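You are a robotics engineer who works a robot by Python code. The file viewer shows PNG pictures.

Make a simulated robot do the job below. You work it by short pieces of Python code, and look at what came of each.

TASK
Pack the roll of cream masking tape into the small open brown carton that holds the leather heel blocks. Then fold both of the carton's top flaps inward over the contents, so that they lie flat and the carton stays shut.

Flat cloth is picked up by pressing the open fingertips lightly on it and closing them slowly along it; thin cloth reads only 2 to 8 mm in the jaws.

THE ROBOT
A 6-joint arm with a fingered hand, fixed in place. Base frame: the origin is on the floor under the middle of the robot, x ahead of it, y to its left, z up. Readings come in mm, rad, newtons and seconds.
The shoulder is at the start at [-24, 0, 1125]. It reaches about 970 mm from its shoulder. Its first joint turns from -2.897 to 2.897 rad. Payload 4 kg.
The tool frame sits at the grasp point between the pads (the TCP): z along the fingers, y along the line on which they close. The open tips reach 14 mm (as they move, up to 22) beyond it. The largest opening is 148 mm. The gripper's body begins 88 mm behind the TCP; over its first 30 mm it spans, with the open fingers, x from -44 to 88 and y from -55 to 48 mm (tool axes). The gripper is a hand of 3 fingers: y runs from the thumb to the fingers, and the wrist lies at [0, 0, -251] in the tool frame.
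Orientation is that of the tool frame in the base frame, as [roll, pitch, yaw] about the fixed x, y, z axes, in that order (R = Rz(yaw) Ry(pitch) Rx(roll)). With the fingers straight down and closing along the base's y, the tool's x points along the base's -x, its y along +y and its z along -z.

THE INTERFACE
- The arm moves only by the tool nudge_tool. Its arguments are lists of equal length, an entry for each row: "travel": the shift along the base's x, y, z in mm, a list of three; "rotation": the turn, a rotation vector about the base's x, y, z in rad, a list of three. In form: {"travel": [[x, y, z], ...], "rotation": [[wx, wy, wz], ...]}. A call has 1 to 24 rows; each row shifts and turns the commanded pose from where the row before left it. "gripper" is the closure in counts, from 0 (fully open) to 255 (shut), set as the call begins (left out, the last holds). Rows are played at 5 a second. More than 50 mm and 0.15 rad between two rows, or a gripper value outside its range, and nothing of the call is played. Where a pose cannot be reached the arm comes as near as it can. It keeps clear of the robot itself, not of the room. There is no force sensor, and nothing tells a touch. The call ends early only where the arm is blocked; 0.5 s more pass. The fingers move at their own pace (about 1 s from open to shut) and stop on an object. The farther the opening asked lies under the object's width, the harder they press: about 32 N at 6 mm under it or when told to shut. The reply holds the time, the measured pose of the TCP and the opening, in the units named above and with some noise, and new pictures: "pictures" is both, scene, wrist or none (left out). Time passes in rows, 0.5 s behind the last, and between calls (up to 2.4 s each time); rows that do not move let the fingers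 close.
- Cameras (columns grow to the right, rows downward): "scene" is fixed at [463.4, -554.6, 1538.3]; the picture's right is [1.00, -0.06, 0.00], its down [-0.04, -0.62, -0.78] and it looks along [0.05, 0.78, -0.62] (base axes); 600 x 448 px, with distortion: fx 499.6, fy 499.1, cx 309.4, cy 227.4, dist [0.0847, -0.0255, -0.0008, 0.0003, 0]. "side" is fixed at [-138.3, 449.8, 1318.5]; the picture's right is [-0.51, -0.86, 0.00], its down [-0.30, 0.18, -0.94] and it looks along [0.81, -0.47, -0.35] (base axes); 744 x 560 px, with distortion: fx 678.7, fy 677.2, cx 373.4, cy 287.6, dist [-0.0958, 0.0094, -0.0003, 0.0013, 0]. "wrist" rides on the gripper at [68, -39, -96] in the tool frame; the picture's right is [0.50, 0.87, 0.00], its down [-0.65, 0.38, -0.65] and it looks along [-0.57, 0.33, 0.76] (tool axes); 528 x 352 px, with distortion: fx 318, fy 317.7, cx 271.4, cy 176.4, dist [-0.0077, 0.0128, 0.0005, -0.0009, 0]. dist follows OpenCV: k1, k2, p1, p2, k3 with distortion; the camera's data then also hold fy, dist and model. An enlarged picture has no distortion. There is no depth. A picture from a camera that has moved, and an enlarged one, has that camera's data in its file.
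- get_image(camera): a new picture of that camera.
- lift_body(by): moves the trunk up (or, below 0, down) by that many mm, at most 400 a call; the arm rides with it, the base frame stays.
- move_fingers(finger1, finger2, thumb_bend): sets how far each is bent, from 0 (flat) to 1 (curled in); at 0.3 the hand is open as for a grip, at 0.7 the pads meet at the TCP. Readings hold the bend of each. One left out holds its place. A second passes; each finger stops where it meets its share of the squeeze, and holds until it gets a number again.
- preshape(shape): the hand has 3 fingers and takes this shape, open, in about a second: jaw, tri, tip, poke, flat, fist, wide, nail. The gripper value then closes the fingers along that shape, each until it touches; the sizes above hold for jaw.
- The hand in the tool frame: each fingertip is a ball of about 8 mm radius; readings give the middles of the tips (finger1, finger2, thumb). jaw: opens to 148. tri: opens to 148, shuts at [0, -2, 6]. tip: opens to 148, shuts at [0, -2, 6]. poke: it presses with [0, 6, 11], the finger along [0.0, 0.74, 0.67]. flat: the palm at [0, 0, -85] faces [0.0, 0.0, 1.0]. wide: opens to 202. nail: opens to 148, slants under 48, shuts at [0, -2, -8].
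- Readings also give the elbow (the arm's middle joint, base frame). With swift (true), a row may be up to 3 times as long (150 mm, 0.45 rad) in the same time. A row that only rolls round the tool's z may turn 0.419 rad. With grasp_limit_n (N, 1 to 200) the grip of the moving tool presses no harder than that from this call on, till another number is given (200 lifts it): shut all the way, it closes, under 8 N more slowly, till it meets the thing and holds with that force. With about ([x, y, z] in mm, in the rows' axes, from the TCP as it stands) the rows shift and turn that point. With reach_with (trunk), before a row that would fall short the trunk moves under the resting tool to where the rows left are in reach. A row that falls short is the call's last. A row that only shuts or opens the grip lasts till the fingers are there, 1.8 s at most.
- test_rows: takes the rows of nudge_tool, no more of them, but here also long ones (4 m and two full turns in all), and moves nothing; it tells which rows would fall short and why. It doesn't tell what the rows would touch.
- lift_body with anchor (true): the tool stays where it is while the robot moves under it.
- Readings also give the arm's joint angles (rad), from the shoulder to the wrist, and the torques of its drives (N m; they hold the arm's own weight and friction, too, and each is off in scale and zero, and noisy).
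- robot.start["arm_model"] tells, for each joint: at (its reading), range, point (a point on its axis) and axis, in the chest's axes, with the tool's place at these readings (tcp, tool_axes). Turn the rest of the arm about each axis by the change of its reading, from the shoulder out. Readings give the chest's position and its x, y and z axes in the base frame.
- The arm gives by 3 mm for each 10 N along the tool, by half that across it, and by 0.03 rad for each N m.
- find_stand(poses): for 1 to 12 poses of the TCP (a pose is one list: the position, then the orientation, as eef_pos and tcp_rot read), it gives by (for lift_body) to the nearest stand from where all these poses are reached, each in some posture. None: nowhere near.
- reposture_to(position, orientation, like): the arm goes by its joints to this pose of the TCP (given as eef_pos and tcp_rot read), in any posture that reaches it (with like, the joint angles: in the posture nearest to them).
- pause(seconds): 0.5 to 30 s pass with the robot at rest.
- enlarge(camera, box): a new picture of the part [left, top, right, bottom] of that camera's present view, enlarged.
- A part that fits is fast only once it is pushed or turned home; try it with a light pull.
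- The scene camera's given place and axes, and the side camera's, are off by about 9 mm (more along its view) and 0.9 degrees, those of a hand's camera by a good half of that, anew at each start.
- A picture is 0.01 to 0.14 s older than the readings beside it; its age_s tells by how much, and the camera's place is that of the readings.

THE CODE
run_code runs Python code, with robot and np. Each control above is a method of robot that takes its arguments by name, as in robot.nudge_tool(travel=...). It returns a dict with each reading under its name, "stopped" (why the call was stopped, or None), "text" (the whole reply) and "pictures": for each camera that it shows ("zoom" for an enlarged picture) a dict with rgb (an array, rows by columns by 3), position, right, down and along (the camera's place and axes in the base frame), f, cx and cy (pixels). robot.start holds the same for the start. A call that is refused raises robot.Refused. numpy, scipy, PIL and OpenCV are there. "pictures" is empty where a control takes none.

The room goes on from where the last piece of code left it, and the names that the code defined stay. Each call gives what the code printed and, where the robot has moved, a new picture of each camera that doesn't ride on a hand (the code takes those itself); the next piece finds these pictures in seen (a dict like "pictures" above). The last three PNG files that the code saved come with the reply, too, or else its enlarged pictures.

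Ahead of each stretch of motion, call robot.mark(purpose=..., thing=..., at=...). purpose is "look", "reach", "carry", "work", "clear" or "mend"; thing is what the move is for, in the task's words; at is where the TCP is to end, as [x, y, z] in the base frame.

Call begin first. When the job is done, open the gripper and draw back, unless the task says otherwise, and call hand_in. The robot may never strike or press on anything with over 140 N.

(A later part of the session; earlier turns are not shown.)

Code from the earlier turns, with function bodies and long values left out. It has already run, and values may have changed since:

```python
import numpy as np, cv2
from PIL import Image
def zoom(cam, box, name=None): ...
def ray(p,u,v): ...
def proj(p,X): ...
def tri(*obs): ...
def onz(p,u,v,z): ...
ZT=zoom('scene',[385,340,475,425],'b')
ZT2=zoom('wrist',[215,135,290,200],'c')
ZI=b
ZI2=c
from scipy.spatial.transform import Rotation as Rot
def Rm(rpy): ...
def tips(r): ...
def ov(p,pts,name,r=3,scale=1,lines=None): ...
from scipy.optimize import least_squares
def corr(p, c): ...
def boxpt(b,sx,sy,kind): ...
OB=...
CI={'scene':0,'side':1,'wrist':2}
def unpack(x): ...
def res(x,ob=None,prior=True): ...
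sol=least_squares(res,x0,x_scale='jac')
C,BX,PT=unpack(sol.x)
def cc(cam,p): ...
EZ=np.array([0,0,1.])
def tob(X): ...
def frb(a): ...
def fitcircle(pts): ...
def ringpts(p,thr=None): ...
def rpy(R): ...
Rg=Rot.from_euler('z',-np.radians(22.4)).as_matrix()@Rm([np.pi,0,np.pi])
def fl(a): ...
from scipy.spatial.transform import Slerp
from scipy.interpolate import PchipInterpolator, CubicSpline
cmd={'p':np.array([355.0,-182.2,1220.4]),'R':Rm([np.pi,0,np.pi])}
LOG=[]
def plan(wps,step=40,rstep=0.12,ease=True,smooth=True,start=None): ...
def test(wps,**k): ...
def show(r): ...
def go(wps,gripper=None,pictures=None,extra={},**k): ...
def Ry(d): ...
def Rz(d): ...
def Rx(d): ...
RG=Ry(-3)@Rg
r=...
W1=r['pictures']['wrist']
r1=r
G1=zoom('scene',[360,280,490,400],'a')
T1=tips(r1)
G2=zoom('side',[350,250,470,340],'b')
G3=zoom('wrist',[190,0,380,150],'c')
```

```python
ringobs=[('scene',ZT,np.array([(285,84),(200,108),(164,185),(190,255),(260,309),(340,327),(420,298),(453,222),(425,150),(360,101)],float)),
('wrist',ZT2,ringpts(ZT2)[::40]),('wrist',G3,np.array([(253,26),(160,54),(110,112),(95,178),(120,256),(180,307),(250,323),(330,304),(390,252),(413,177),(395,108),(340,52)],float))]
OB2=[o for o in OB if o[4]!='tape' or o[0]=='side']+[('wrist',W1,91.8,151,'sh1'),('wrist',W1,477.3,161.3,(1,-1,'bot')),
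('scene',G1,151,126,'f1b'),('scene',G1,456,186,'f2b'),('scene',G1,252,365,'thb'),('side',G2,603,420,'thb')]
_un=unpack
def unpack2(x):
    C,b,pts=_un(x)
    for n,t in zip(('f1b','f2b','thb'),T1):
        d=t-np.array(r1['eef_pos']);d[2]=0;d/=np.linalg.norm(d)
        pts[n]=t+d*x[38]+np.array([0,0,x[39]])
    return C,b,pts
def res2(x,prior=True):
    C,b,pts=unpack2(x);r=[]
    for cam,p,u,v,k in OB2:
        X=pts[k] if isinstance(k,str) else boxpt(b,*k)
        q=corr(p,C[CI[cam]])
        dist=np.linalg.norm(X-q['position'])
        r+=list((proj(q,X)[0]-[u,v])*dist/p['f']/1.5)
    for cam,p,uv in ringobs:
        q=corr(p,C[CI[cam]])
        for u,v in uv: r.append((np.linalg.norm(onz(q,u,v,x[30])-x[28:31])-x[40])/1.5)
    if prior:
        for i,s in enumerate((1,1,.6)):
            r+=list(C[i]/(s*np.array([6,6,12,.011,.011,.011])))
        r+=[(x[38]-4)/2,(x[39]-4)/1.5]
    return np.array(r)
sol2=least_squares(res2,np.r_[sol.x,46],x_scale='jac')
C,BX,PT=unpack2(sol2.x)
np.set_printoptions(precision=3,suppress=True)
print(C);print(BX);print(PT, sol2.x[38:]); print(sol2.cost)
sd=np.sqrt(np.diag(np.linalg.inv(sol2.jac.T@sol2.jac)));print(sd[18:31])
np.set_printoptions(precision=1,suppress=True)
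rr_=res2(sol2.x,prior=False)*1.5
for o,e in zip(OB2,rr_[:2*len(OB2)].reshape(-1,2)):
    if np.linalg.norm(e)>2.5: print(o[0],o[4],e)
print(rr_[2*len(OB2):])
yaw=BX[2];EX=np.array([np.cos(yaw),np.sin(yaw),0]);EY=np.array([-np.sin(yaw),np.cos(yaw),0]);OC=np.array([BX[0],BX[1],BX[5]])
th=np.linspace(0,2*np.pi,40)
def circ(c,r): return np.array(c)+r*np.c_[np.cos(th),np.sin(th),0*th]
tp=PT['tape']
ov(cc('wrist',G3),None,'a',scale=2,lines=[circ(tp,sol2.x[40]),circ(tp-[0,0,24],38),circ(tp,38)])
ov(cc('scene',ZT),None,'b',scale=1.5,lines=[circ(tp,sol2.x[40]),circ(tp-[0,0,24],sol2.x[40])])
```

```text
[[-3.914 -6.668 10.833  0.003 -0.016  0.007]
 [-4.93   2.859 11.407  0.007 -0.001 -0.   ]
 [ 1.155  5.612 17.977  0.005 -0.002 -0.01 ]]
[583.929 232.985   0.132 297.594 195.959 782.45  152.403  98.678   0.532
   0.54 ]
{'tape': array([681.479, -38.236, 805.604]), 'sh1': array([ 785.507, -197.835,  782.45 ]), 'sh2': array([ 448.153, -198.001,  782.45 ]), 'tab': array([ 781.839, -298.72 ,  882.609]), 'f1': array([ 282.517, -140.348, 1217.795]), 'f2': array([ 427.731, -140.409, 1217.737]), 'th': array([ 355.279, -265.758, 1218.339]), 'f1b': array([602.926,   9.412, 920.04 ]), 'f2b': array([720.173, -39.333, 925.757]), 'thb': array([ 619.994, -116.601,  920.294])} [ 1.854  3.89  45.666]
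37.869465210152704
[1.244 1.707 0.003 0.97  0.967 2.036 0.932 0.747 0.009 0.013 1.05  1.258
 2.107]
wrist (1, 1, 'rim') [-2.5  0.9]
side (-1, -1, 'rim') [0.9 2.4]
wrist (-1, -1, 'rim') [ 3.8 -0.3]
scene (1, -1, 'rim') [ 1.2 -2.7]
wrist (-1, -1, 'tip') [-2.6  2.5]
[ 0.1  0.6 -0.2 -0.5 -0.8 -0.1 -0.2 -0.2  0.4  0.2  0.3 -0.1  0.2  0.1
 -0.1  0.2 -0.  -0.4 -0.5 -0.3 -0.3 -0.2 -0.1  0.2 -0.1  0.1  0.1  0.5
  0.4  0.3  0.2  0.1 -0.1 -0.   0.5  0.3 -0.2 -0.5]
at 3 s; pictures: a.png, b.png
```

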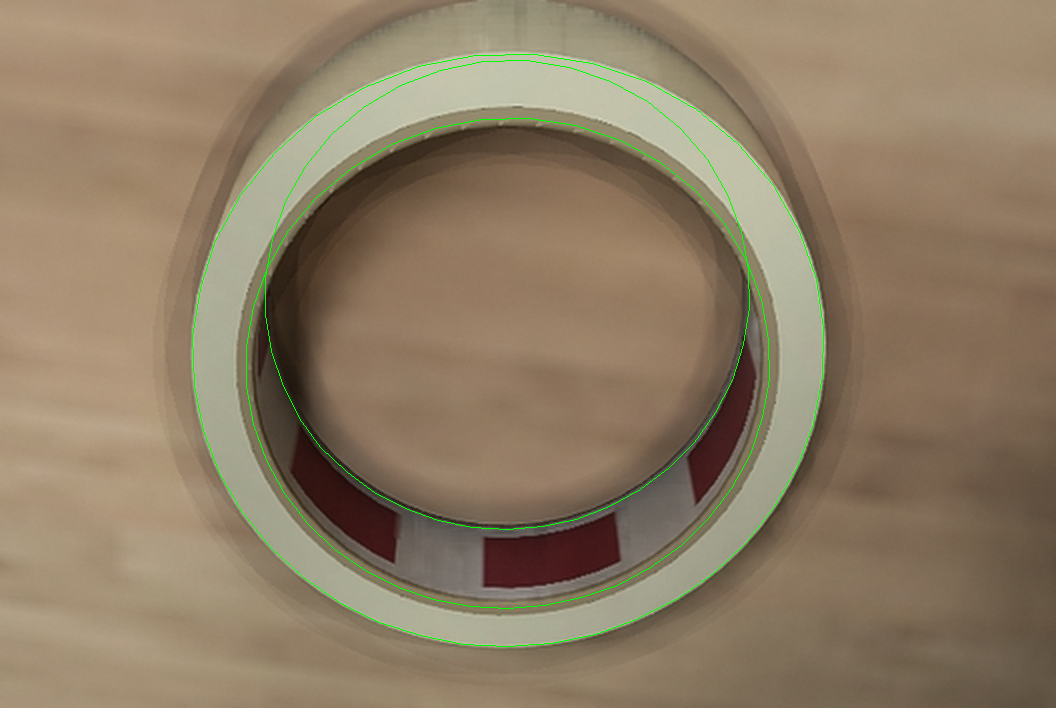

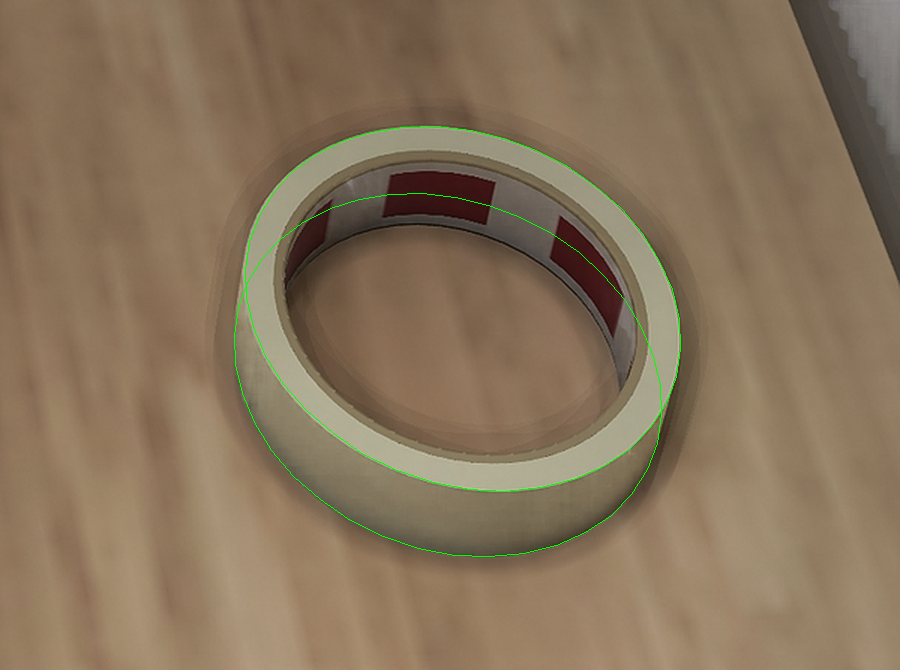

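```python
RG=Ry(-2)@Rg
robot.mark(purpose='reach',thing='roll of cream masking tape',at=[682,-38,801])
r=go([([679,-38.5,860],RG),([683,-37.5,830],RG),([683,-37.5,801.5],RG)],step=30,pictures='wrist')
Image.fromarray(r['pictures']['wrist']['rgb']).resize((1056,704),Image.LANCZOS).save('a.png')
print(tips(r))
if not r['stopped'] and np.linalg.norm(np.array(r['eef_pos'])-[681.5,-38,800.5])<4:
    r=robot.nudge_tool(travel=[[0,0,0]],rotation=[[0,0,0]],gripper=255,grasp_limit_n=14,pictures='wrist');show(r)
    Image.fromarray(r['pictures']['wrist']['rgb']).resize((1056,704),Image.LANCZOS).save('b.png')
    print(tips(r))
    rgrip=r
z=zoom('scene',[380,330,480,430],'c')
```

```text
stopped None t 4.3 pos [681.9, -37.7, 801.2] err [-1.1 -0.2 -0.3] rot err [-0.2 -0.2 -0. ] gap 125.0 bend [0.36, 0.36, 0.36]
 tips [[62.1, 36.0, 5.5], [-61.8, 35.7, 5.6], [-0.1, -71.2, 6.5]] 
 q [0.054, 1.203, 0.0, 0.71, 0.007, 1.058, -1.236] tau [-0.08, -25.56, -0.07, -7.05, -0.07, -0.08, 0.03] elbow [351.1, -19.7, 1175.8] chest [-54.8, -0.1, 1129.3]
[[ 638.5   19.2  793.9]
 [ 752.8  -28.3  798.2]
 [ 655.1 -103.6  793.9]]
stopped None t 6.7 pos [681.9, -37.7, 801.4] err [-1.1 -0.2 -0.1] rot err [-0.3 -0.1  0.1] gap 85.7 bend [0.48, 0.48, 0.45]
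 tips [[42.3, 24.3, 5.8], [-41.8, 24.2, 6.4], [-0.2, -54.3, 5.3]] 
 q [0.054, 1.203, 0.0, 0.712, 0.007, 1.056, -1.236] tau [-0.19, -25.55, -0.17, -7.2, -0.02, -0.09, -0.01] elbow [351.1, -19.7, 1175.8] chest [-54.7, -0.1, 1129.3]
[[652.2   0.8 794.3]
 [730.  -31.2 796.7]
 [661.7 -88.  795.6]]
at 7 s; pictures: scene, side, a.png, b.png, c.png
```

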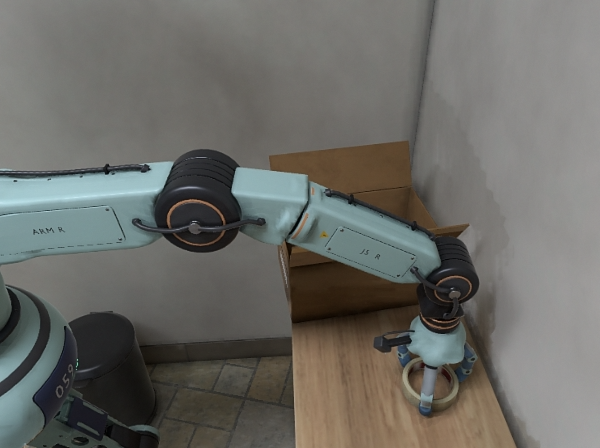

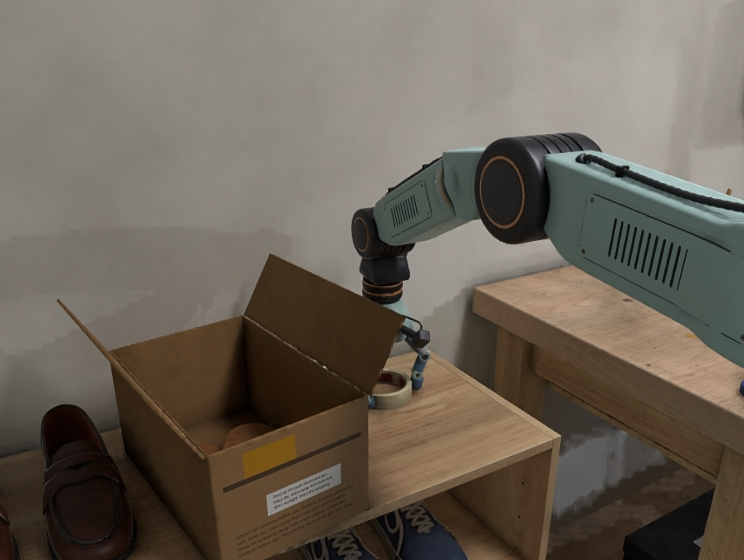

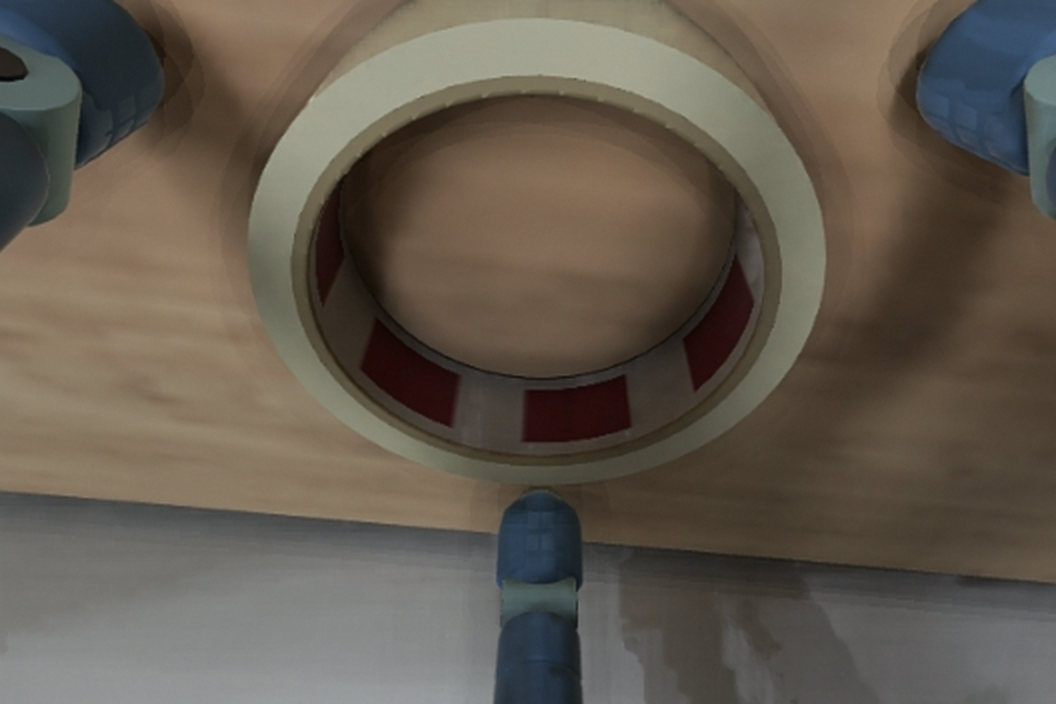

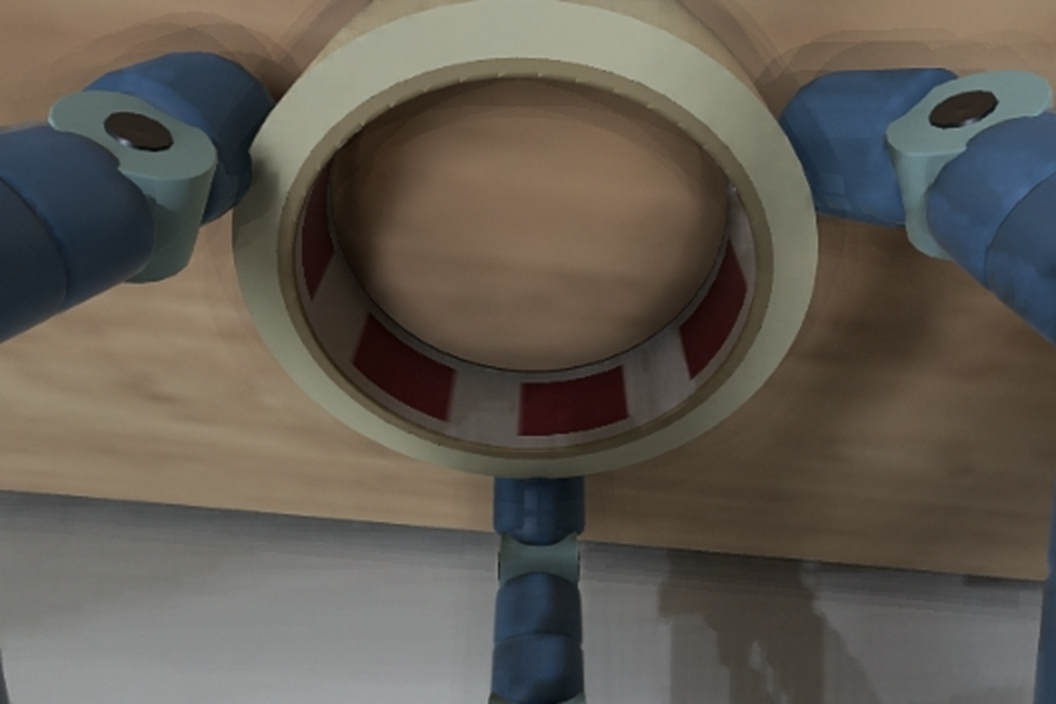

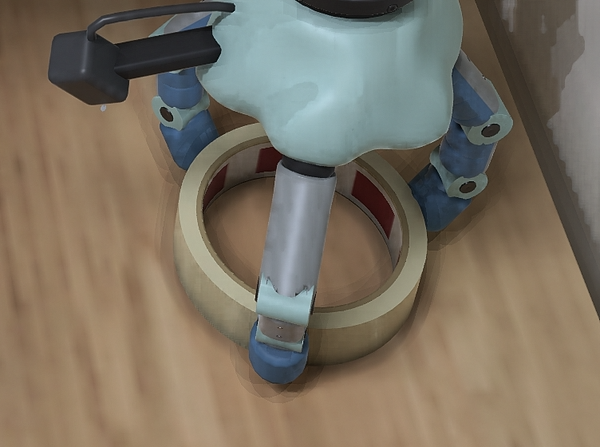

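```python
RL=Ry(7)@Rg
wps=[([678,-38,860],RG),([622,-28,1005],Ry(0)@Rg),([575,35,1068],Ry(3)@Rg),([535,205,1062],RL)]
test(wps,step=42)
robot.mark(purpose='carry',thing='roll of cream masking tape',at=[618,237,830])
r=go(wps,step=42,pictures='wrist')
W2=r['pictures']['wrist'];r2=r
ov(cc('wrist',W2),None,'a',scale=2)
```

```text
13 rows: every row is in reach
fingertips at the last pose, as now bent (base frame): [[503.0, 243.0, 1059.0], [581.0, 211.0, 1050.0], [513.0, 155.0, 1058.0]]
stopped None t 9.8 pos [533.7, 204.7, 1060.9] err [-1.3 -0.3 -1.1] rot err [-0.1  0.2  0.1] gap 85.8 bend [0.48, 0.48, 0.46]
 tips [[42.3, 24.3, 5.8], [-41.8, 24.2, 6.4], [-0.2, -54.3, 5.3]] 
 q [-0.351, 0.623, 0.0, 1.117, -0.003, 1.395, -0.831] tau [-1.98, -21.32, -0.21, -7.4, 0.06, 0.21, 0.02] elbow [244.8, 88.1, 1372.3] chest [-54.9, 0.0, 1129.3]
at 10 s; pictures: scene, side, a.png
```

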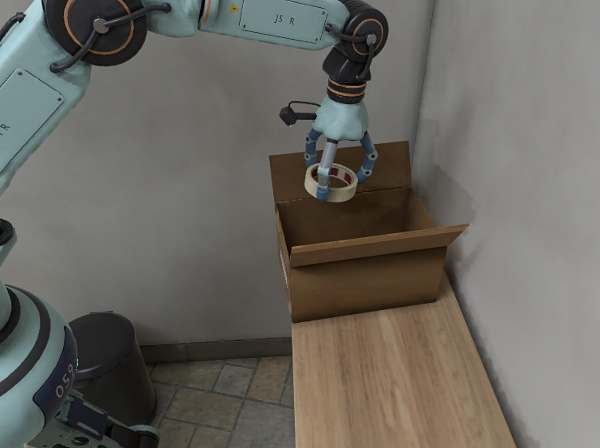

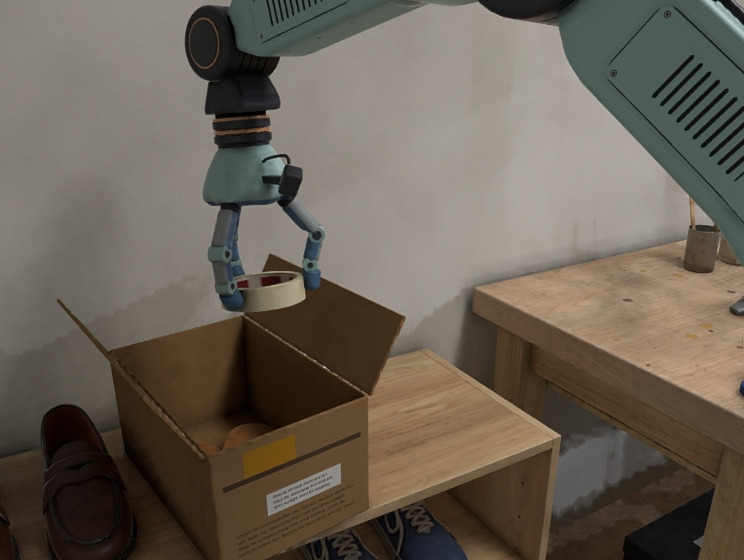

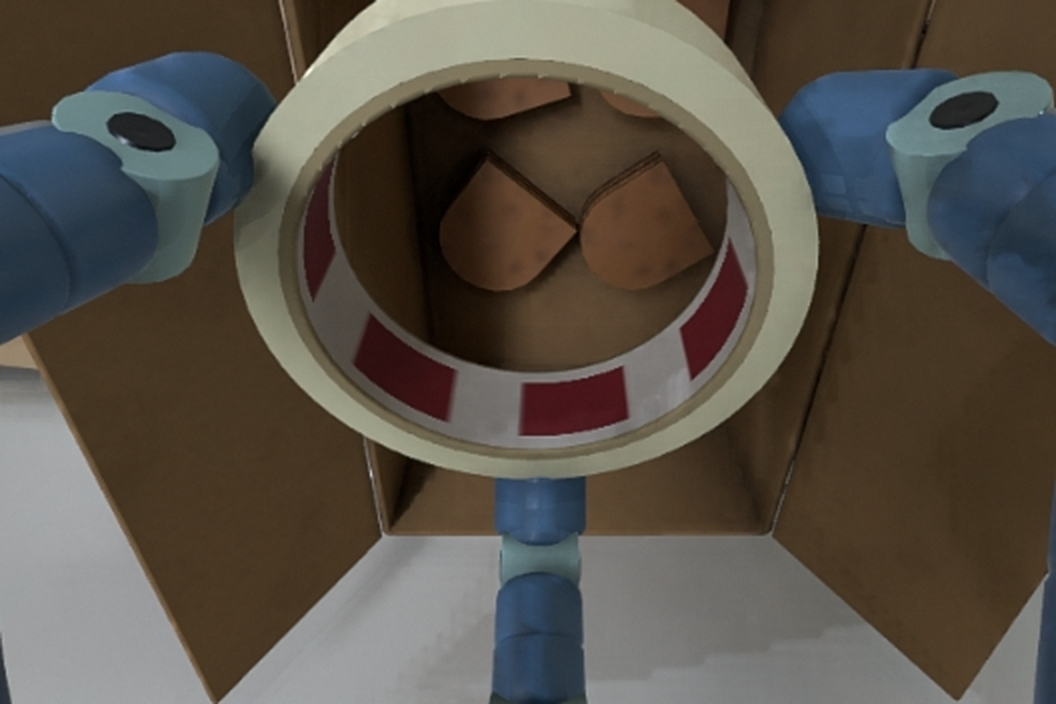

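```python
H1=zoom('wrist',[200,25,375,165],'a')
H2=zoom('side',[180,250,350,330],'b')
OB2+= [('wrist',W2,191.3,267.3,(1,-1,'rim')),('wrist',W2,386.3,267.3,(1,1,'rim')),('wrist',W2,108.5,351,(1,-1,'tip')),('wrist',W2,478.8,350,(1,1,'tip'))]
sol2=least_squares(res2,sol2.x,x_scale='jac')
C,BX,PT=unpack2(sol2.x)
np.set_printoptions(precision=3,suppress=True);print(C,BX,PT['tape'],sol2.cost);np.set_printoptions(precision=1,suppress=True)
yaw=BX[2];EX=np.array([np.cos(yaw),np.sin(yaw),0]);EY=np.array([-np.sin(yaw),np.cos(yaw),0]);OC=np.array([BX[0],BX[1],BX[5]])
def topview(q,z,ext=(-170,170,-120,120),s=2.5):
    xs=np.arange(ext[0],ext[1],1/s);ys=np.arange(ext[3],ext[2],-1/s)
    X,Y=np.meshgrid(xs,ys)
    Pw=OC+X.reshape(-1,1)*EX+Y.reshape(-1,1)*EY+z*EZ
    uv=proj(q,Pw).reshape(*X.shape,2).astype(np.float32)
    im=cv2.remap(q['rgb'],uv[...,0],uv[...,1],cv2.INTER_LINEAR)
    return im
# corner of block 2 seen from two wrist places
print(tob(tri((cc('wrist',W2),712/2,254/2),(cc('wrist',ZI2),252,255))[0]),tri((cc('wrist',W2),712/2,254/2),(cc('wrist',ZI2),252,255))[1])
print(tob(tri((cc('wrist',W2),664/2,162/2),(cc('wrist',ZI2),258,168))[0]))
ims=[topview(cc('wrist',W2),22),topview(cc('side',ZI),22),topview(cc('wrist',ZI2),22)]
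ims=[np.clip(i*1.8,0,255).astype(np.uint8)[100:500+40,175:700] for i in ims]
Image.fromarray(np.hstack(ims)).save('c.png')
```

```text
[[-4.666 -5.932 10.88   0.004 -0.014  0.008]
 [-6.567  2.635 10.457  0.007  0.001  0.001]
 [ 1.013  5.032 18.42   0.004 -0.002 -0.008]] [584.818 233.854   0.131 298.085 196.569 781.722 152.769  98.376   0.532
   0.527] [681.68  -38.093 805.033] 41.51858700542898
[49.6 82.9 27.8] [1.0, 1.0]
[-2.6 48.5 24.6]
at 10 s; pictures: a.png, b.png, c.png
```

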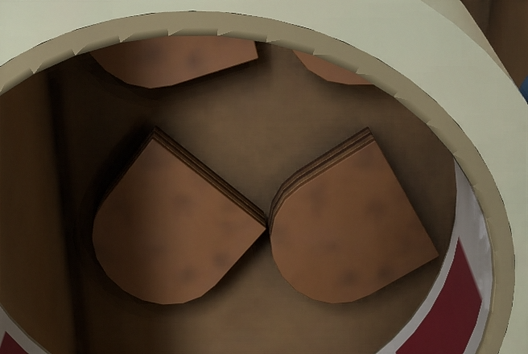

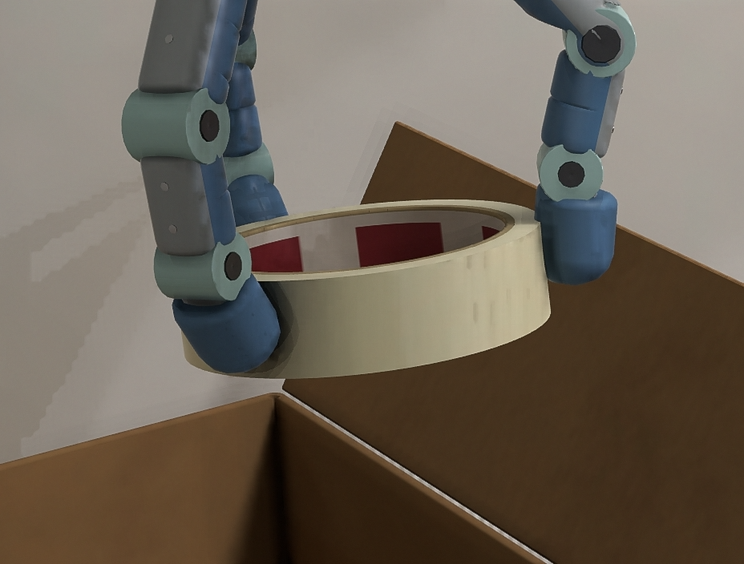

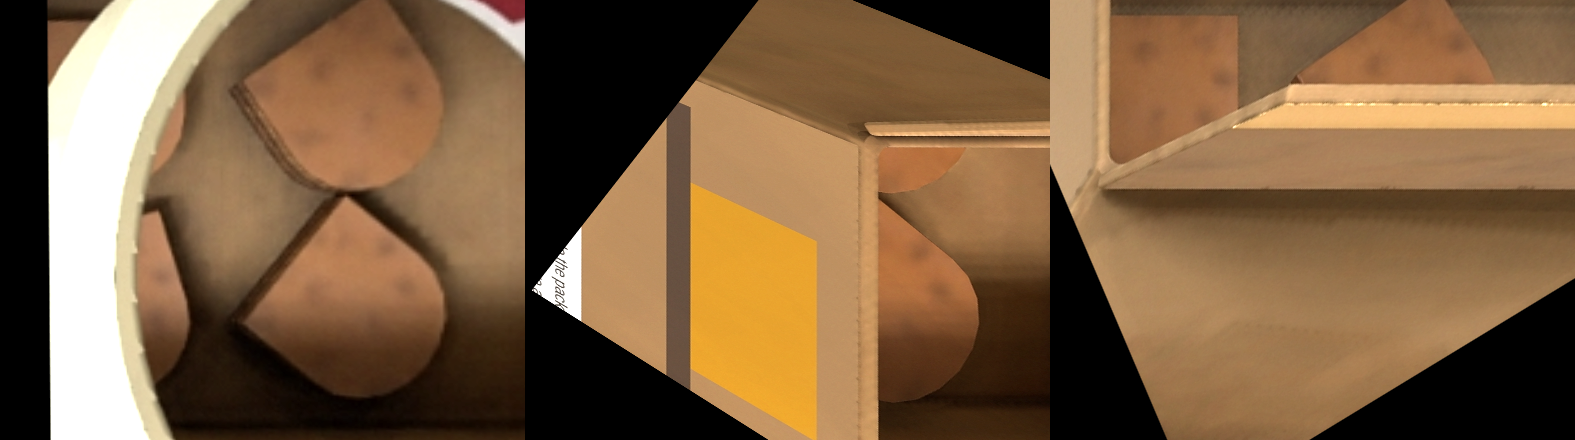

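```python
HW=zoom('wrist',[100,0,430,250],'a')
HS=zoom('scene',[295,150,375,212],'b')
```

```text
at 10 s; pictures: a.png, b.png
```

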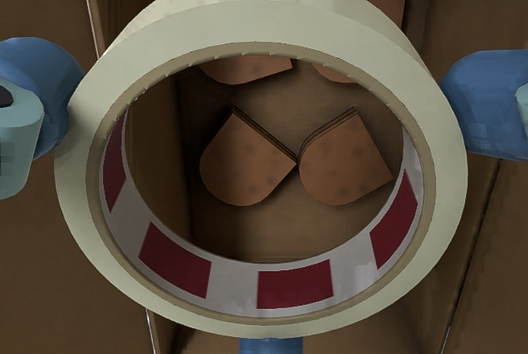

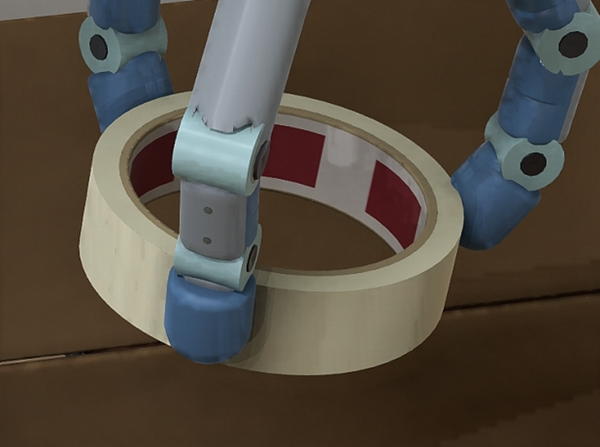

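```python
def onplane(q,u,v,c,n):
    o,d=ray(q,u,v);return o+d*((c-o)@n)/(d@n)
robs=[('wrist',HW,[(55,180),(75,245),(130,300),(200,331),(265,338),(340,329),(410,290),(455,235),(468,170),(452,110),(68,115),(110,60),(410,58)],0),
('scene',HS,[(92,165),(105,128),(150,99),(310,98),(380,121),(440,165),(462,210),(440,266),(380,288),(300,292),(130,232),(103,200)],0),
('scene',HS,[(80,258),(110,303),(155,337),(260,372),(320,374),(390,361),(435,328)],24),
('side',H2,[(300,281),(380,272),(460,255),(520,234),(500,204),(420,200),(330,208)],0),
('side',H2,[(300,377),(380,370),(460,354),(520,335),(548,319)],24)]
def rres(x):
    n=np.array([x[3],x[4],1]);n/=np.linalg.norm(n);r=[]
    for cam,p,uv,h in robs:
        q=cc(cam,p);c=x[:3]-n*h
        e1=np.cross(n,[0,1,0]);e1/=np.linalg.norm(e1);e2=np.cross(n,e1)
        t=np.linspace(0,2*np.pi,1500);pts=c+x[5]*(np.outer(np.cos(t),e1)+np.outer(np.sin(t),e2))
        U=proj(q,pts)
        if cam=='scene':U=U+x[6:8]
        if cam=='side':U=U+x[8:10]
        for u in uv:
            i=np.argmin(np.linalg.norm(U-u,axis=1));tg=U[(i+1)%1500]-U[i-1];tg/=np.linalg.norm(tg)
            d=u-U[i];r.append((d[0]*tg[1]-d[1]*tg[0])*np.linalg.norm(c-q['position'])/q['f']/0.5)
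    return np.r_[r,x[6:10]/8]
s=least_squares(rres,np.r_[533,203,1066,.15,0,45.7,0,0,0,0],x_scale='jac',diff_step=None)
n=np.array([s.x[3],s.x[4],1]);n/=np.linalg.norm(n)
Rt=Rm(r2['tcp_rot']);ct=Rt.T@(s.x[:3]-r2['eef_pos']);nt=Rt.T@n
print(s.x,s.cost,'centre in tool',ct,'normal in tool',nt*100,'tilt at RG deg',np.degrees((RG@nt)[:2]))
print('bottom centre rel TCP at RG',RG@(ct-24*nt))
```

```text
[ 534.6  203.7 1062.6    0.2    0.    46.1   -9.3   -4.5   -2.2   -4.3] 10.947539008701206 centre in tool [-1.  -0.7 -1.8] normal in tool [ -3.6   1.9 -99.9] tilt at RG deg [0.3 0.2]
bottom centre rel TCP at RG [  0.5  -1.1 -22.1]
at 10 s; pictures: none, as the robot has not moved
```

```python
tg=frb([30,1,0]);print(tg)
tx,ty=tg[0]+1,tg[1]+0.5
wps=[([592,231,1018],Ry(1)@Rg),([tx-1,ty,945],RG),([tx,ty,852],RG)]
test(wps,step=35)
robot.mark(purpose='carry',thing='roll of cream masking tape',at=[float(tg[0]),float(tg[1]),828])
r=go(wps,step=35,pictures='wrist')
W3=r['pictures']['wrist'];r3=r
ov(cc('wrist',W3),None,'a',scale=2)
H3=zoom('side',[170,330,330,470],'b')
```

```text
[614.4 238.8 781.7]
9 rows: every row is in reach
fingertips at the last pose, as now bent (base frame): [[584.0, 278.0, 844.0], [663.0, 245.0, 847.0], [594.0, 189.0, 845.0]]
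stopped None t 12.0 pos [616.2, 239.8, 850.5] err [ 0.8  0.5 -1.5] rot err [-0.2  0.   0. ] gap 85.8 bend [0.48, 0.48, 0.46]
 tips [[41.8, 25.7, 6.7], [-41.8, 24.2, 6.4], [-0.2, -54.3, 5.3]] 
 q [-0.365, 1.03, 0.0, 0.946, -0.072, 1.012, -0.784] tau [-1.69, -24.37, -0.31, -6.89, -0.09, -0.08, 0.04] elbow [312.1, 117.2, 1240.3] chest [-54.7, -0.1, 1129.3]
at 12 s; pictures: scene, side, a.png, b.png
```

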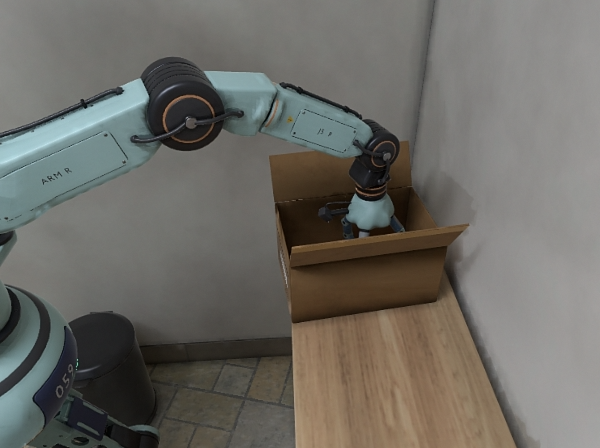

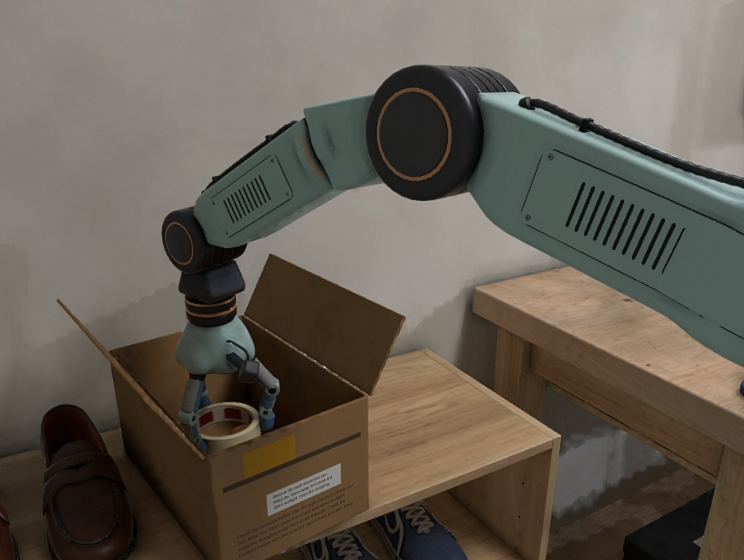

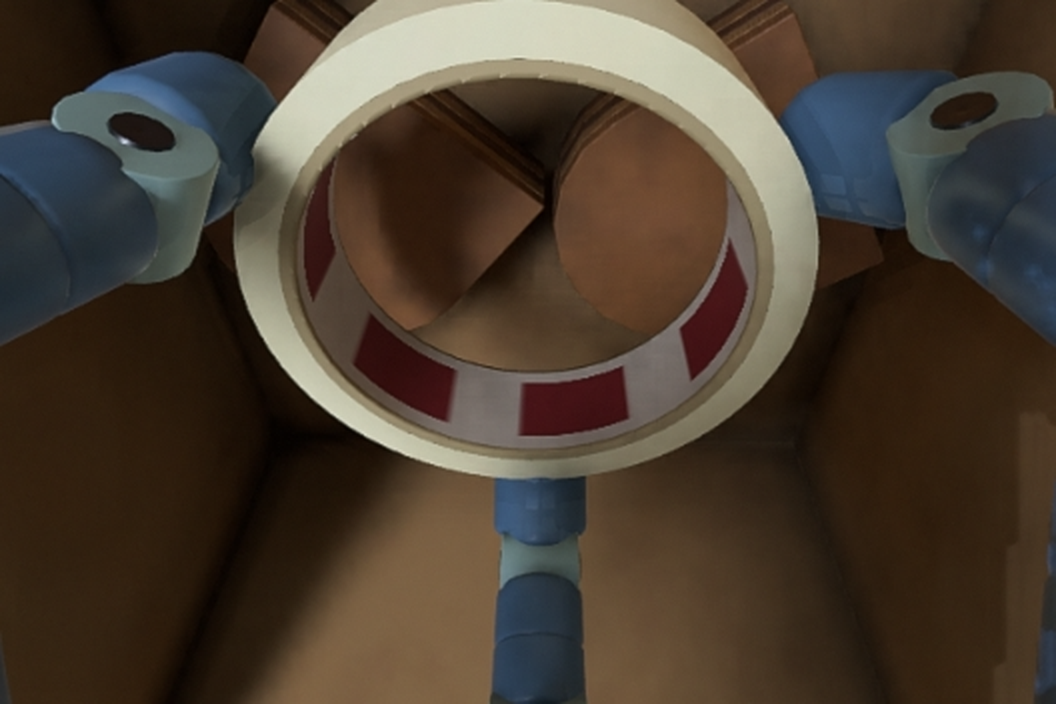

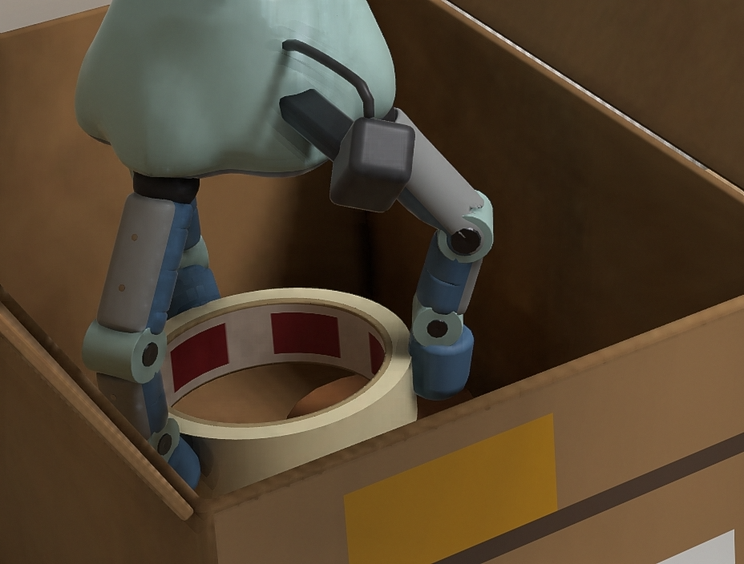

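```python
for a,b in (((438,258),(882,261)),((265,229),(543,207)),((153,139),(273,6)),((374,139),(793,11))):
    X,e=tri((cc('wrist',H1),*a),(cc('wrist',W3),b[0]/2-.25,b[1]/2-.25));print(X,tob(X),e)
```

```text
[625.9 324.8 804.6] [52.6 84.8 22.9] [0.2, 0.2]
[621.1 240.2 808.5] [36.8  1.6 26.8] [0.1, 0.1]
[587.5 185.7 807.9] [ -3.6 -48.1  26.2] [0.3, 0.3]
[575.7 281.3 803.4] [-2.8 48.2 21.7] [0.2, 0.2]
at 12 s; pictures: none, as the robot has not moved
```

```python
r=go([([tx-1,ty-0.5,829.5],RG)],step=10)
robot.mark(purpose='clear',thing='roll of cream masking tape',at=[float(tx-2),float(ty-1),965])
r=robot.nudge_tool(travel=[[0,0,0]],rotation=[[0,0,0]],gripper=60,pictures='wrist');show(r)
Image.fromarray(r['pictures']['wrist']['rgb']).resize((1056,704),Image.LANCZOS).save('a.png')
H4=zoom('side',[170,330,330,470],'b')
```

```text
stopped None t 13.0 pos [614.6, 238.8, 828.6] err [ 0.2  0.  -0.9] rot err [-0.2  0.   0. ] gap 85.7 bend [0.48, 0.48, 0.46]
 tips [[42.5, 24.8, 6.7], [-42.0, 24.6, 6.1], [0.2, -52.6, 5.3]] 
 q [-0.363, 1.059, 0.0, 0.949, -0.073, 0.979, -0.784] tau [-1.73, -24.98, 0.03, -6.85, -0.08, -0.09, 0.04] elbow [315.1, 123.4, 1231.2] chest [-54.7, -0.1, 1129.3]
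stopped None t 14.4 pos [614.6, 238.8, 828.8] err [ 0.2  0.  -0.7] rot err [-0.1 -0.   0. ] gap 111.0 bend [0.4, 0.39, 0.41]
 tips [[57.2, 32.0, 6.6], [-56.5, 32.1, 6.6], [0.4, -65.5, 6.4]] 
 q [-0.363, 1.059, 0.0, 0.949, -0.073, 0.977, -0.784] tau [-1.75, -24.45, -0.16, -6.99, -0.05, -0.02, 0.02] elbow [314.7, 119.0, 1233.5] chest [-54.8, -0.1, 1129.3]
at 14 s; pictures: scene, side, a.png, b.png
```

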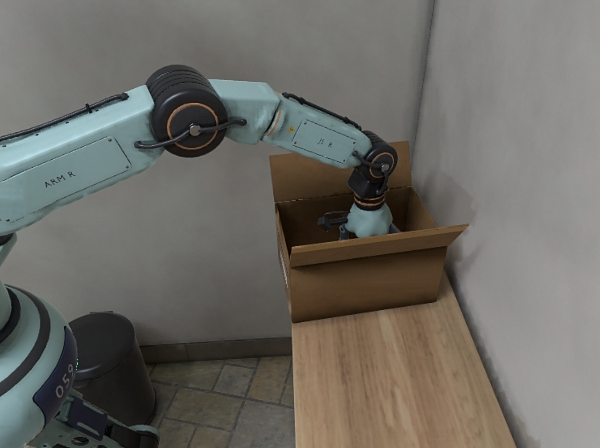

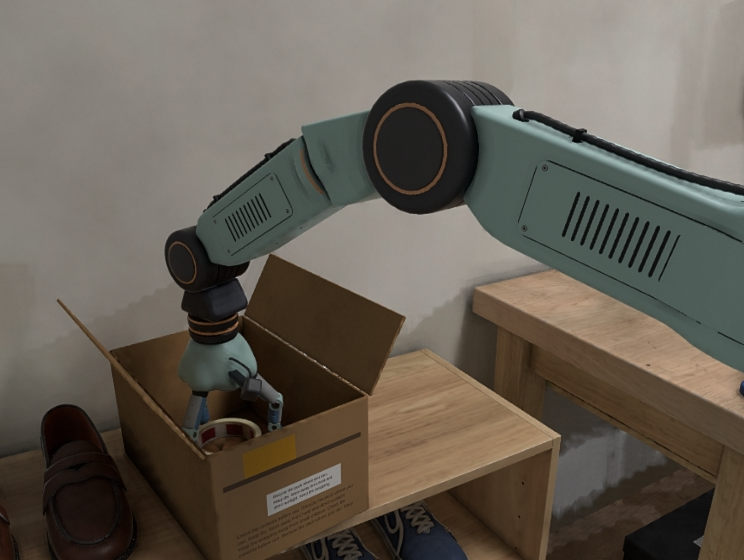

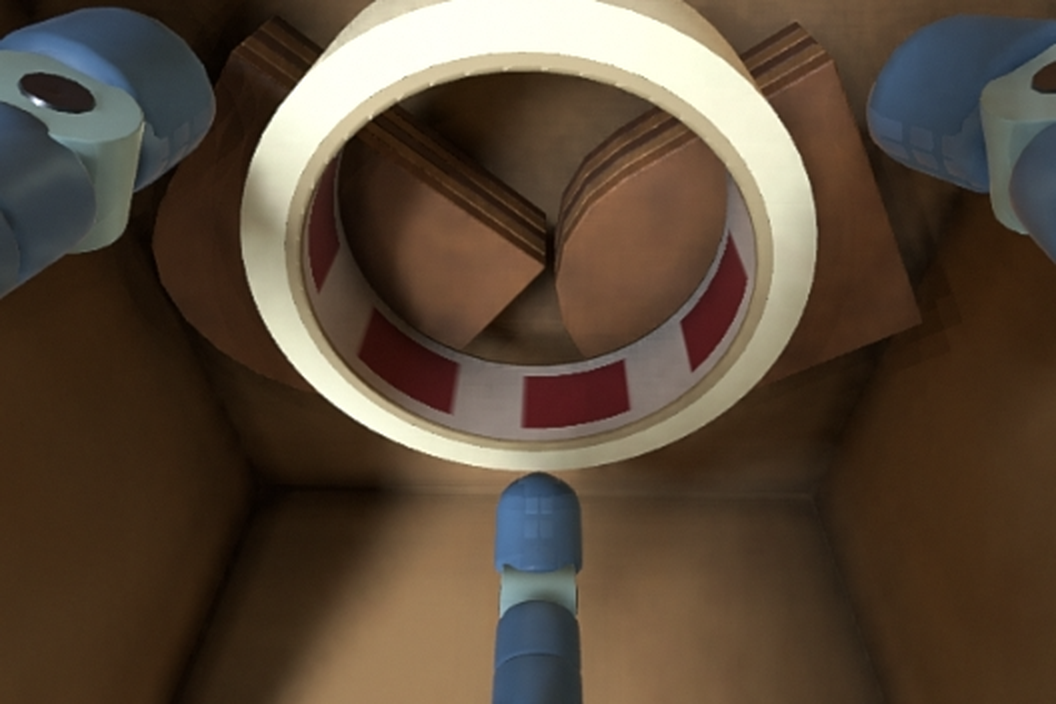

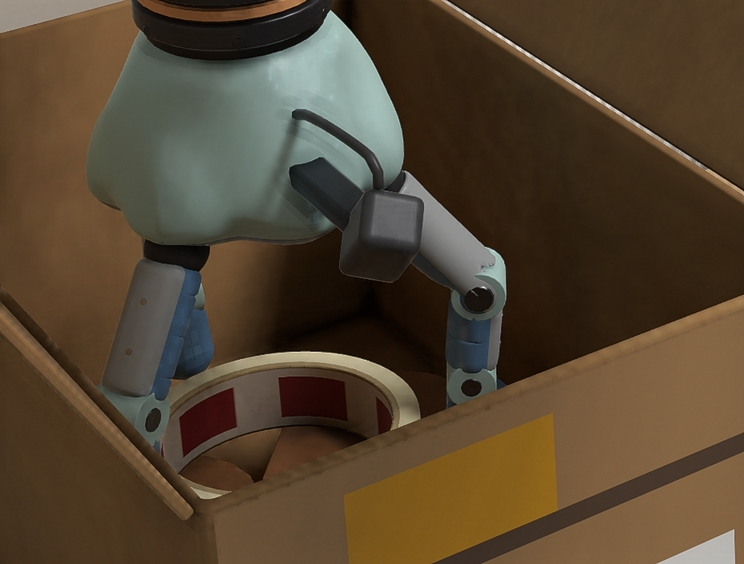

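```python
print(np.degrees(yaw))
RB=Rz(np.degrees(yaw))@Rm([np.pi,0,np.pi])
RF={-1:RB,1:Rz(-60)@RB}
def arcpt(s,phi,xc,lead=36.5):
    a=np.radians(phi);yh,zh=97.,154.
    if phi<=0: y=-yh+98*np.sin(a)-13; z=zh+98*np.cos(a)-16
    else:
        rr=82-16*min(phi,90)/90
        y=-yh+rr*np.sin(a)-13*np.cos(a); z=zh+rr*np.cos(a)+13*np.sin(a)
    return frb([xc,-s*(y-lead),z+3])
for ph in (-30,0,30,60,90,93): print(ph,tob(arcpt(-1,ph,0)),arcpt(-1,ph,0))
p0=arcpt(-1,-31,0)-EY*9
robot.mark(purpose='clear',thing='roll of cream masking tape',at=fl(frb([28,0,190])))
r=go([(frb([28,0,190]),RG)],step=42,pictures='wrist')
Image.fromarray(r['pictures']['wrist']['rgb']).resize((1056,704),Image.LANCZOS).save('a.png')
wps=[(frb([20,-25,255]),Rz(10)@Ry(-1)@Rg),(frb([12,-110,275]),Rz(20)@Rg),(frb([3,-200,268]),RB),(p0,RB)]
test(wps+[(arcpt(-1,ph,0),RB) for ph in (-30,0,30,60,93)])
robot.mark(purpose='reach',thing="carton's right top flap",at=fl(p0))
r=go(wps,step=40,gripper=36,pictures='wrist')
Image.fromarray(r['pictures']['wrist']['rgb']).resize((1056,704),Image.LANCZOS).save('b.png')
z=zoom('scene',[270,150,490,320],'c')
```

```text
7.516612579813341
-30 [   0.  -195.5  225.9] [ 610.4   40.  1007.6]
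0 [   0.  -146.5  239. ] [ 604.    88.6 1020.7]
30 [  -0.  -106.4  229.9] [ 598.7  128.3 1011.6]
60 [ -0.  -78.2 203.9] [595.1 156.3 985.6]
90 [ -0.  -67.5 170. ] [593.6 166.9 951.7]
93 [  0.  -66.9 166.5] [593.6 167.5 948.3]
stopped None t 15.9 pos [613.3, 236.8, 970.8] err [ 0.7 -0.7 -0.9] rot err [-0.1 -0.   0. ] gap 111.0 bend [0.4, 0.39, 0.41]
 tips [[57.2, 32.0, 6.6], [-56.5, 32.1, 6.6], [0.4, -65.5, 6.4]] 
 q [-0.372, 0.859, 0.0, 0.93, -0.066, 1.197, -0.791] tau [-1.7, -23.38, -0.17, -7.59, -0.06, 0.1, 0.04] elbow [288.8, 111.3, 1301.1] chest [-54.7, 0.0, 1129.3]
13 rows: every row is in reach
fingertips at the last pose, as now bent (base frame): [[533.0, 192.0, 942.0], [644.0, 206.0, 942.0], [601.0, 103.0, 942.0]]
stopped None t 18.0 pos [610.5, 29.0, 1005.1] err [-1.3 -0.7 -1.6] rot err [-0.2  0.   0.1] gap 127.1 bend [0.36, 0.36, 0.36]
 tips [[61.3, 36.0, 6.4], [-62.1, 36.3, 6.2], [-0.3, -71.1, 6.3]] 
 q [-0.047, 0.695, 0.0, 1.127, -0.009, 1.185, -1.651] tau [-1.1, -22.48, -0.14, -7.18, -0.15, -0.06, 0.04] elbow [278.9, 13.5, 1351.2] chest [-54.7, 0.0, 1129.3]
at 18 s; pictures: scene, side, a.png, b.png, c.png
```

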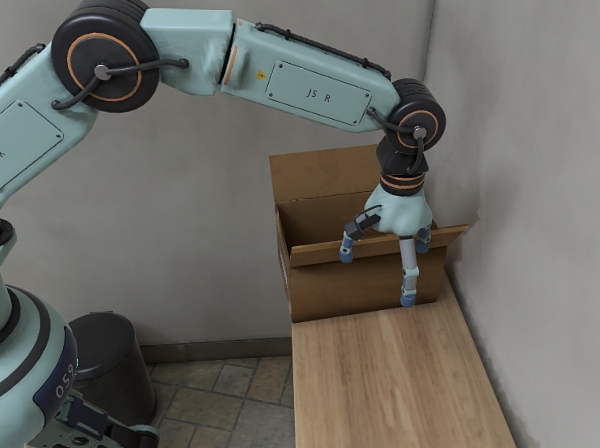

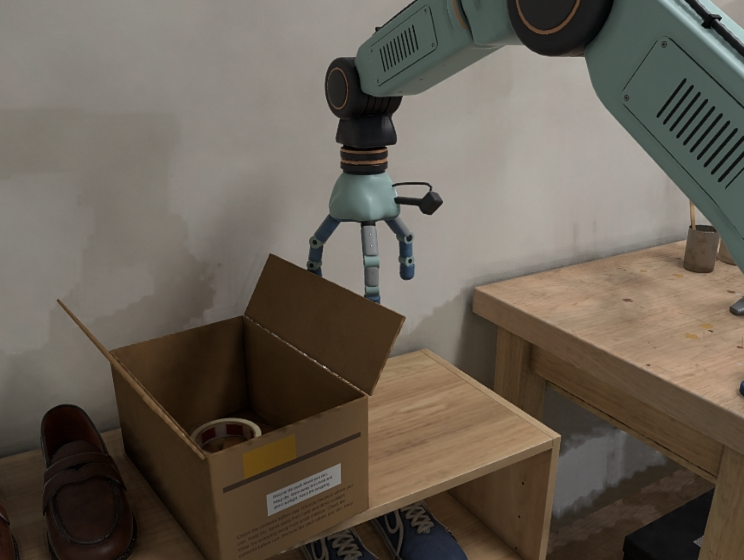

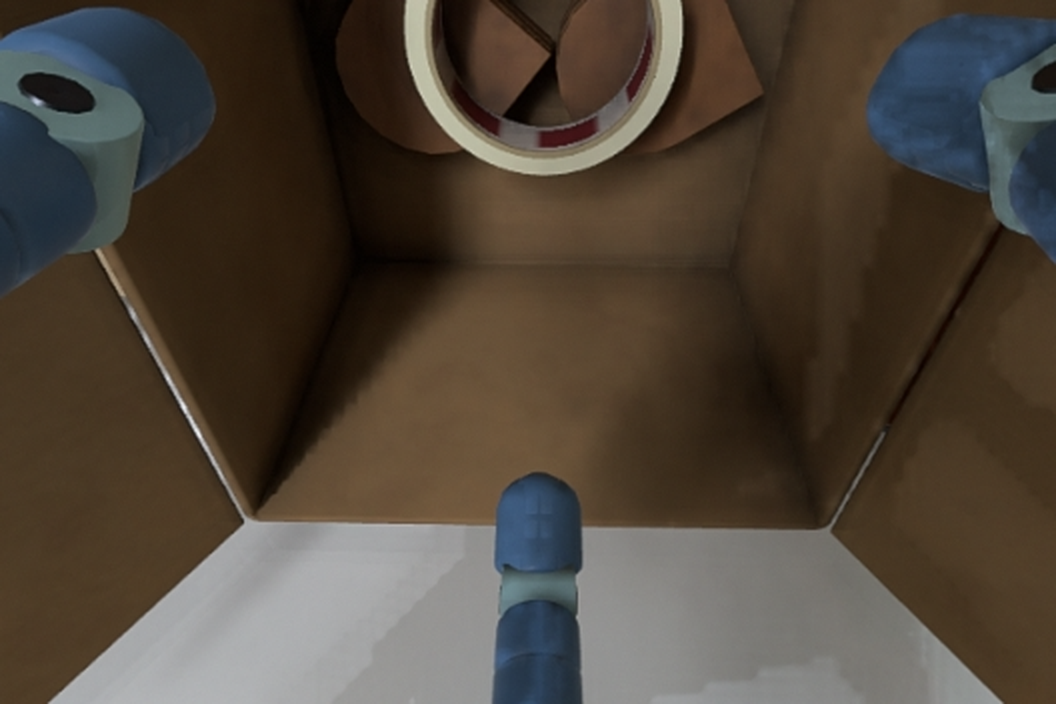

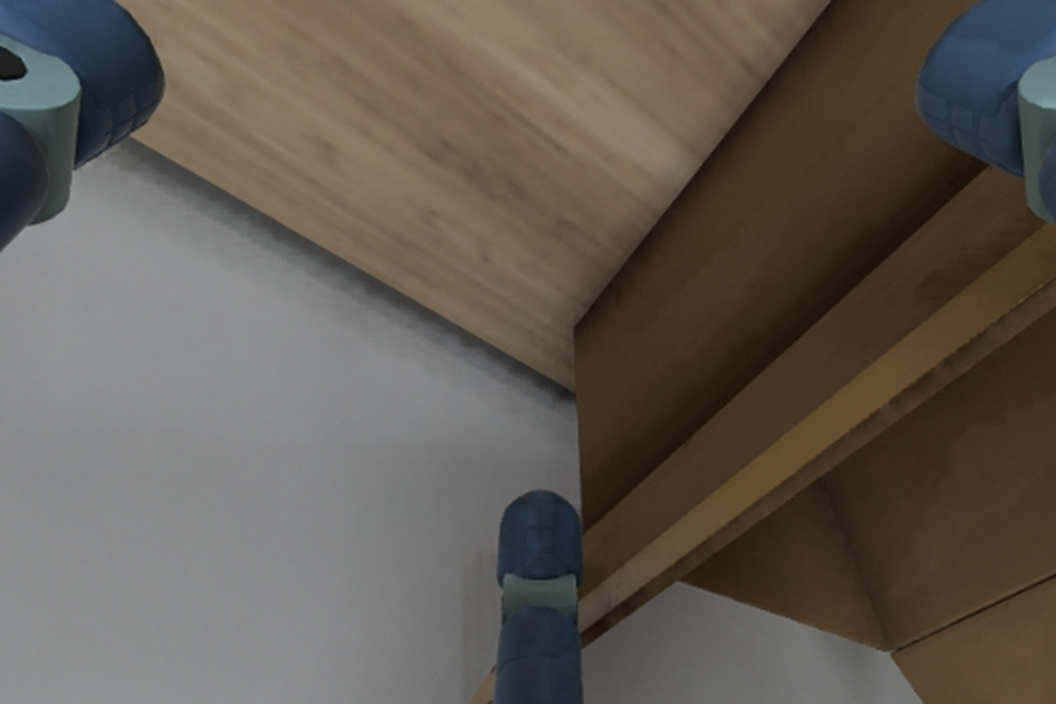

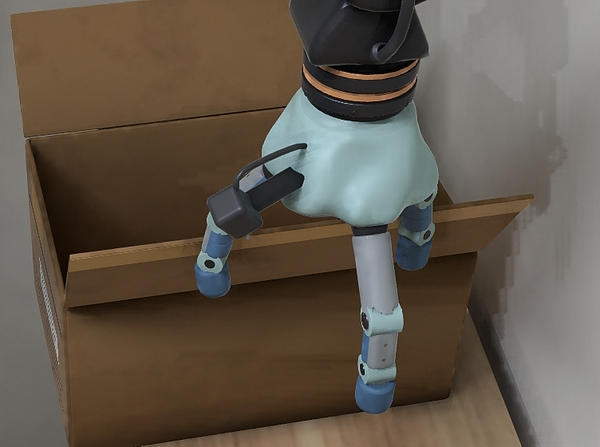

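```python
robot.mark(purpose='work',thing="carton's right top flap",at=fl(arcpt(-1,93,0)))
r=go([(arcpt(-1,ph,0),RB) for ph in (-30,-20,-10,-3)],step=14,pictures='wrist')
Image.fromarray(r['pictures']['wrist']['rgb']).resize((1056,704),Image.LANCZOS).save('a.png')
def boxlines(am,ap,b=None):
    b=np.array(BX if b is None else b).copy();b[8]=-np.radians(am);b[9]=-np.radians(ap)
    L=[[boxpt(b,sx,sy,k) for sx,sy in ((-1,-1),(1,-1),(1,1),(-1,1),(-1,-1))] for k in ('rim',)]
    L.append([boxpt(b,-1,1,'bot'),boxpt(b,-1,-1,'bot'),boxpt(b,1,-1,'bot')])
    for sy in (-1,1): L.append([boxpt(b,-1,sy,'rim'),boxpt(b,-1,sy,'tip'),boxpt(b,1,sy,'tip'),boxpt(b,1,sy,'rim')])
    return [np.array(l) for l in L]
def look(am,ap):
    a=zoom('scene',[255,125,490,335]);ov(cc('scene',a),None,'b',scale=1.5,lines=boxlines(am,ap))
    b=zoom('side',[40,220,440,540]);ov(cc('side',b),None,'c',scale=1.3,lines=boxlines(am,ap))
    return a,b
LK=look(-3,-30)
```

```text
stopped None t 19.5 pos [604.0, 82.5, 1020.1] err [-0.7 -1.  -0.5] rot err [-0.3 -0.   0.1] gap 125.8 bend [0.36, 0.36, 0.36]
 tips [[62.8, 35.7, 5.3], [-62.2, 34.5, 4.9], [-0.3, -71.1, 6.3]] 
 q [-0.138, 0.677, 0.0, 1.122, -0.023, 1.211, -1.557] tau [-0.54, -21.33, -0.24, -7.57, 0.0, 0.02, 0.02] elbow [270.3, 33.7, 1357.2] chest [-54.8, 0.0, 1129.3]
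at 20 s; pictures: scene, side, a.png, b.png, c.png
```

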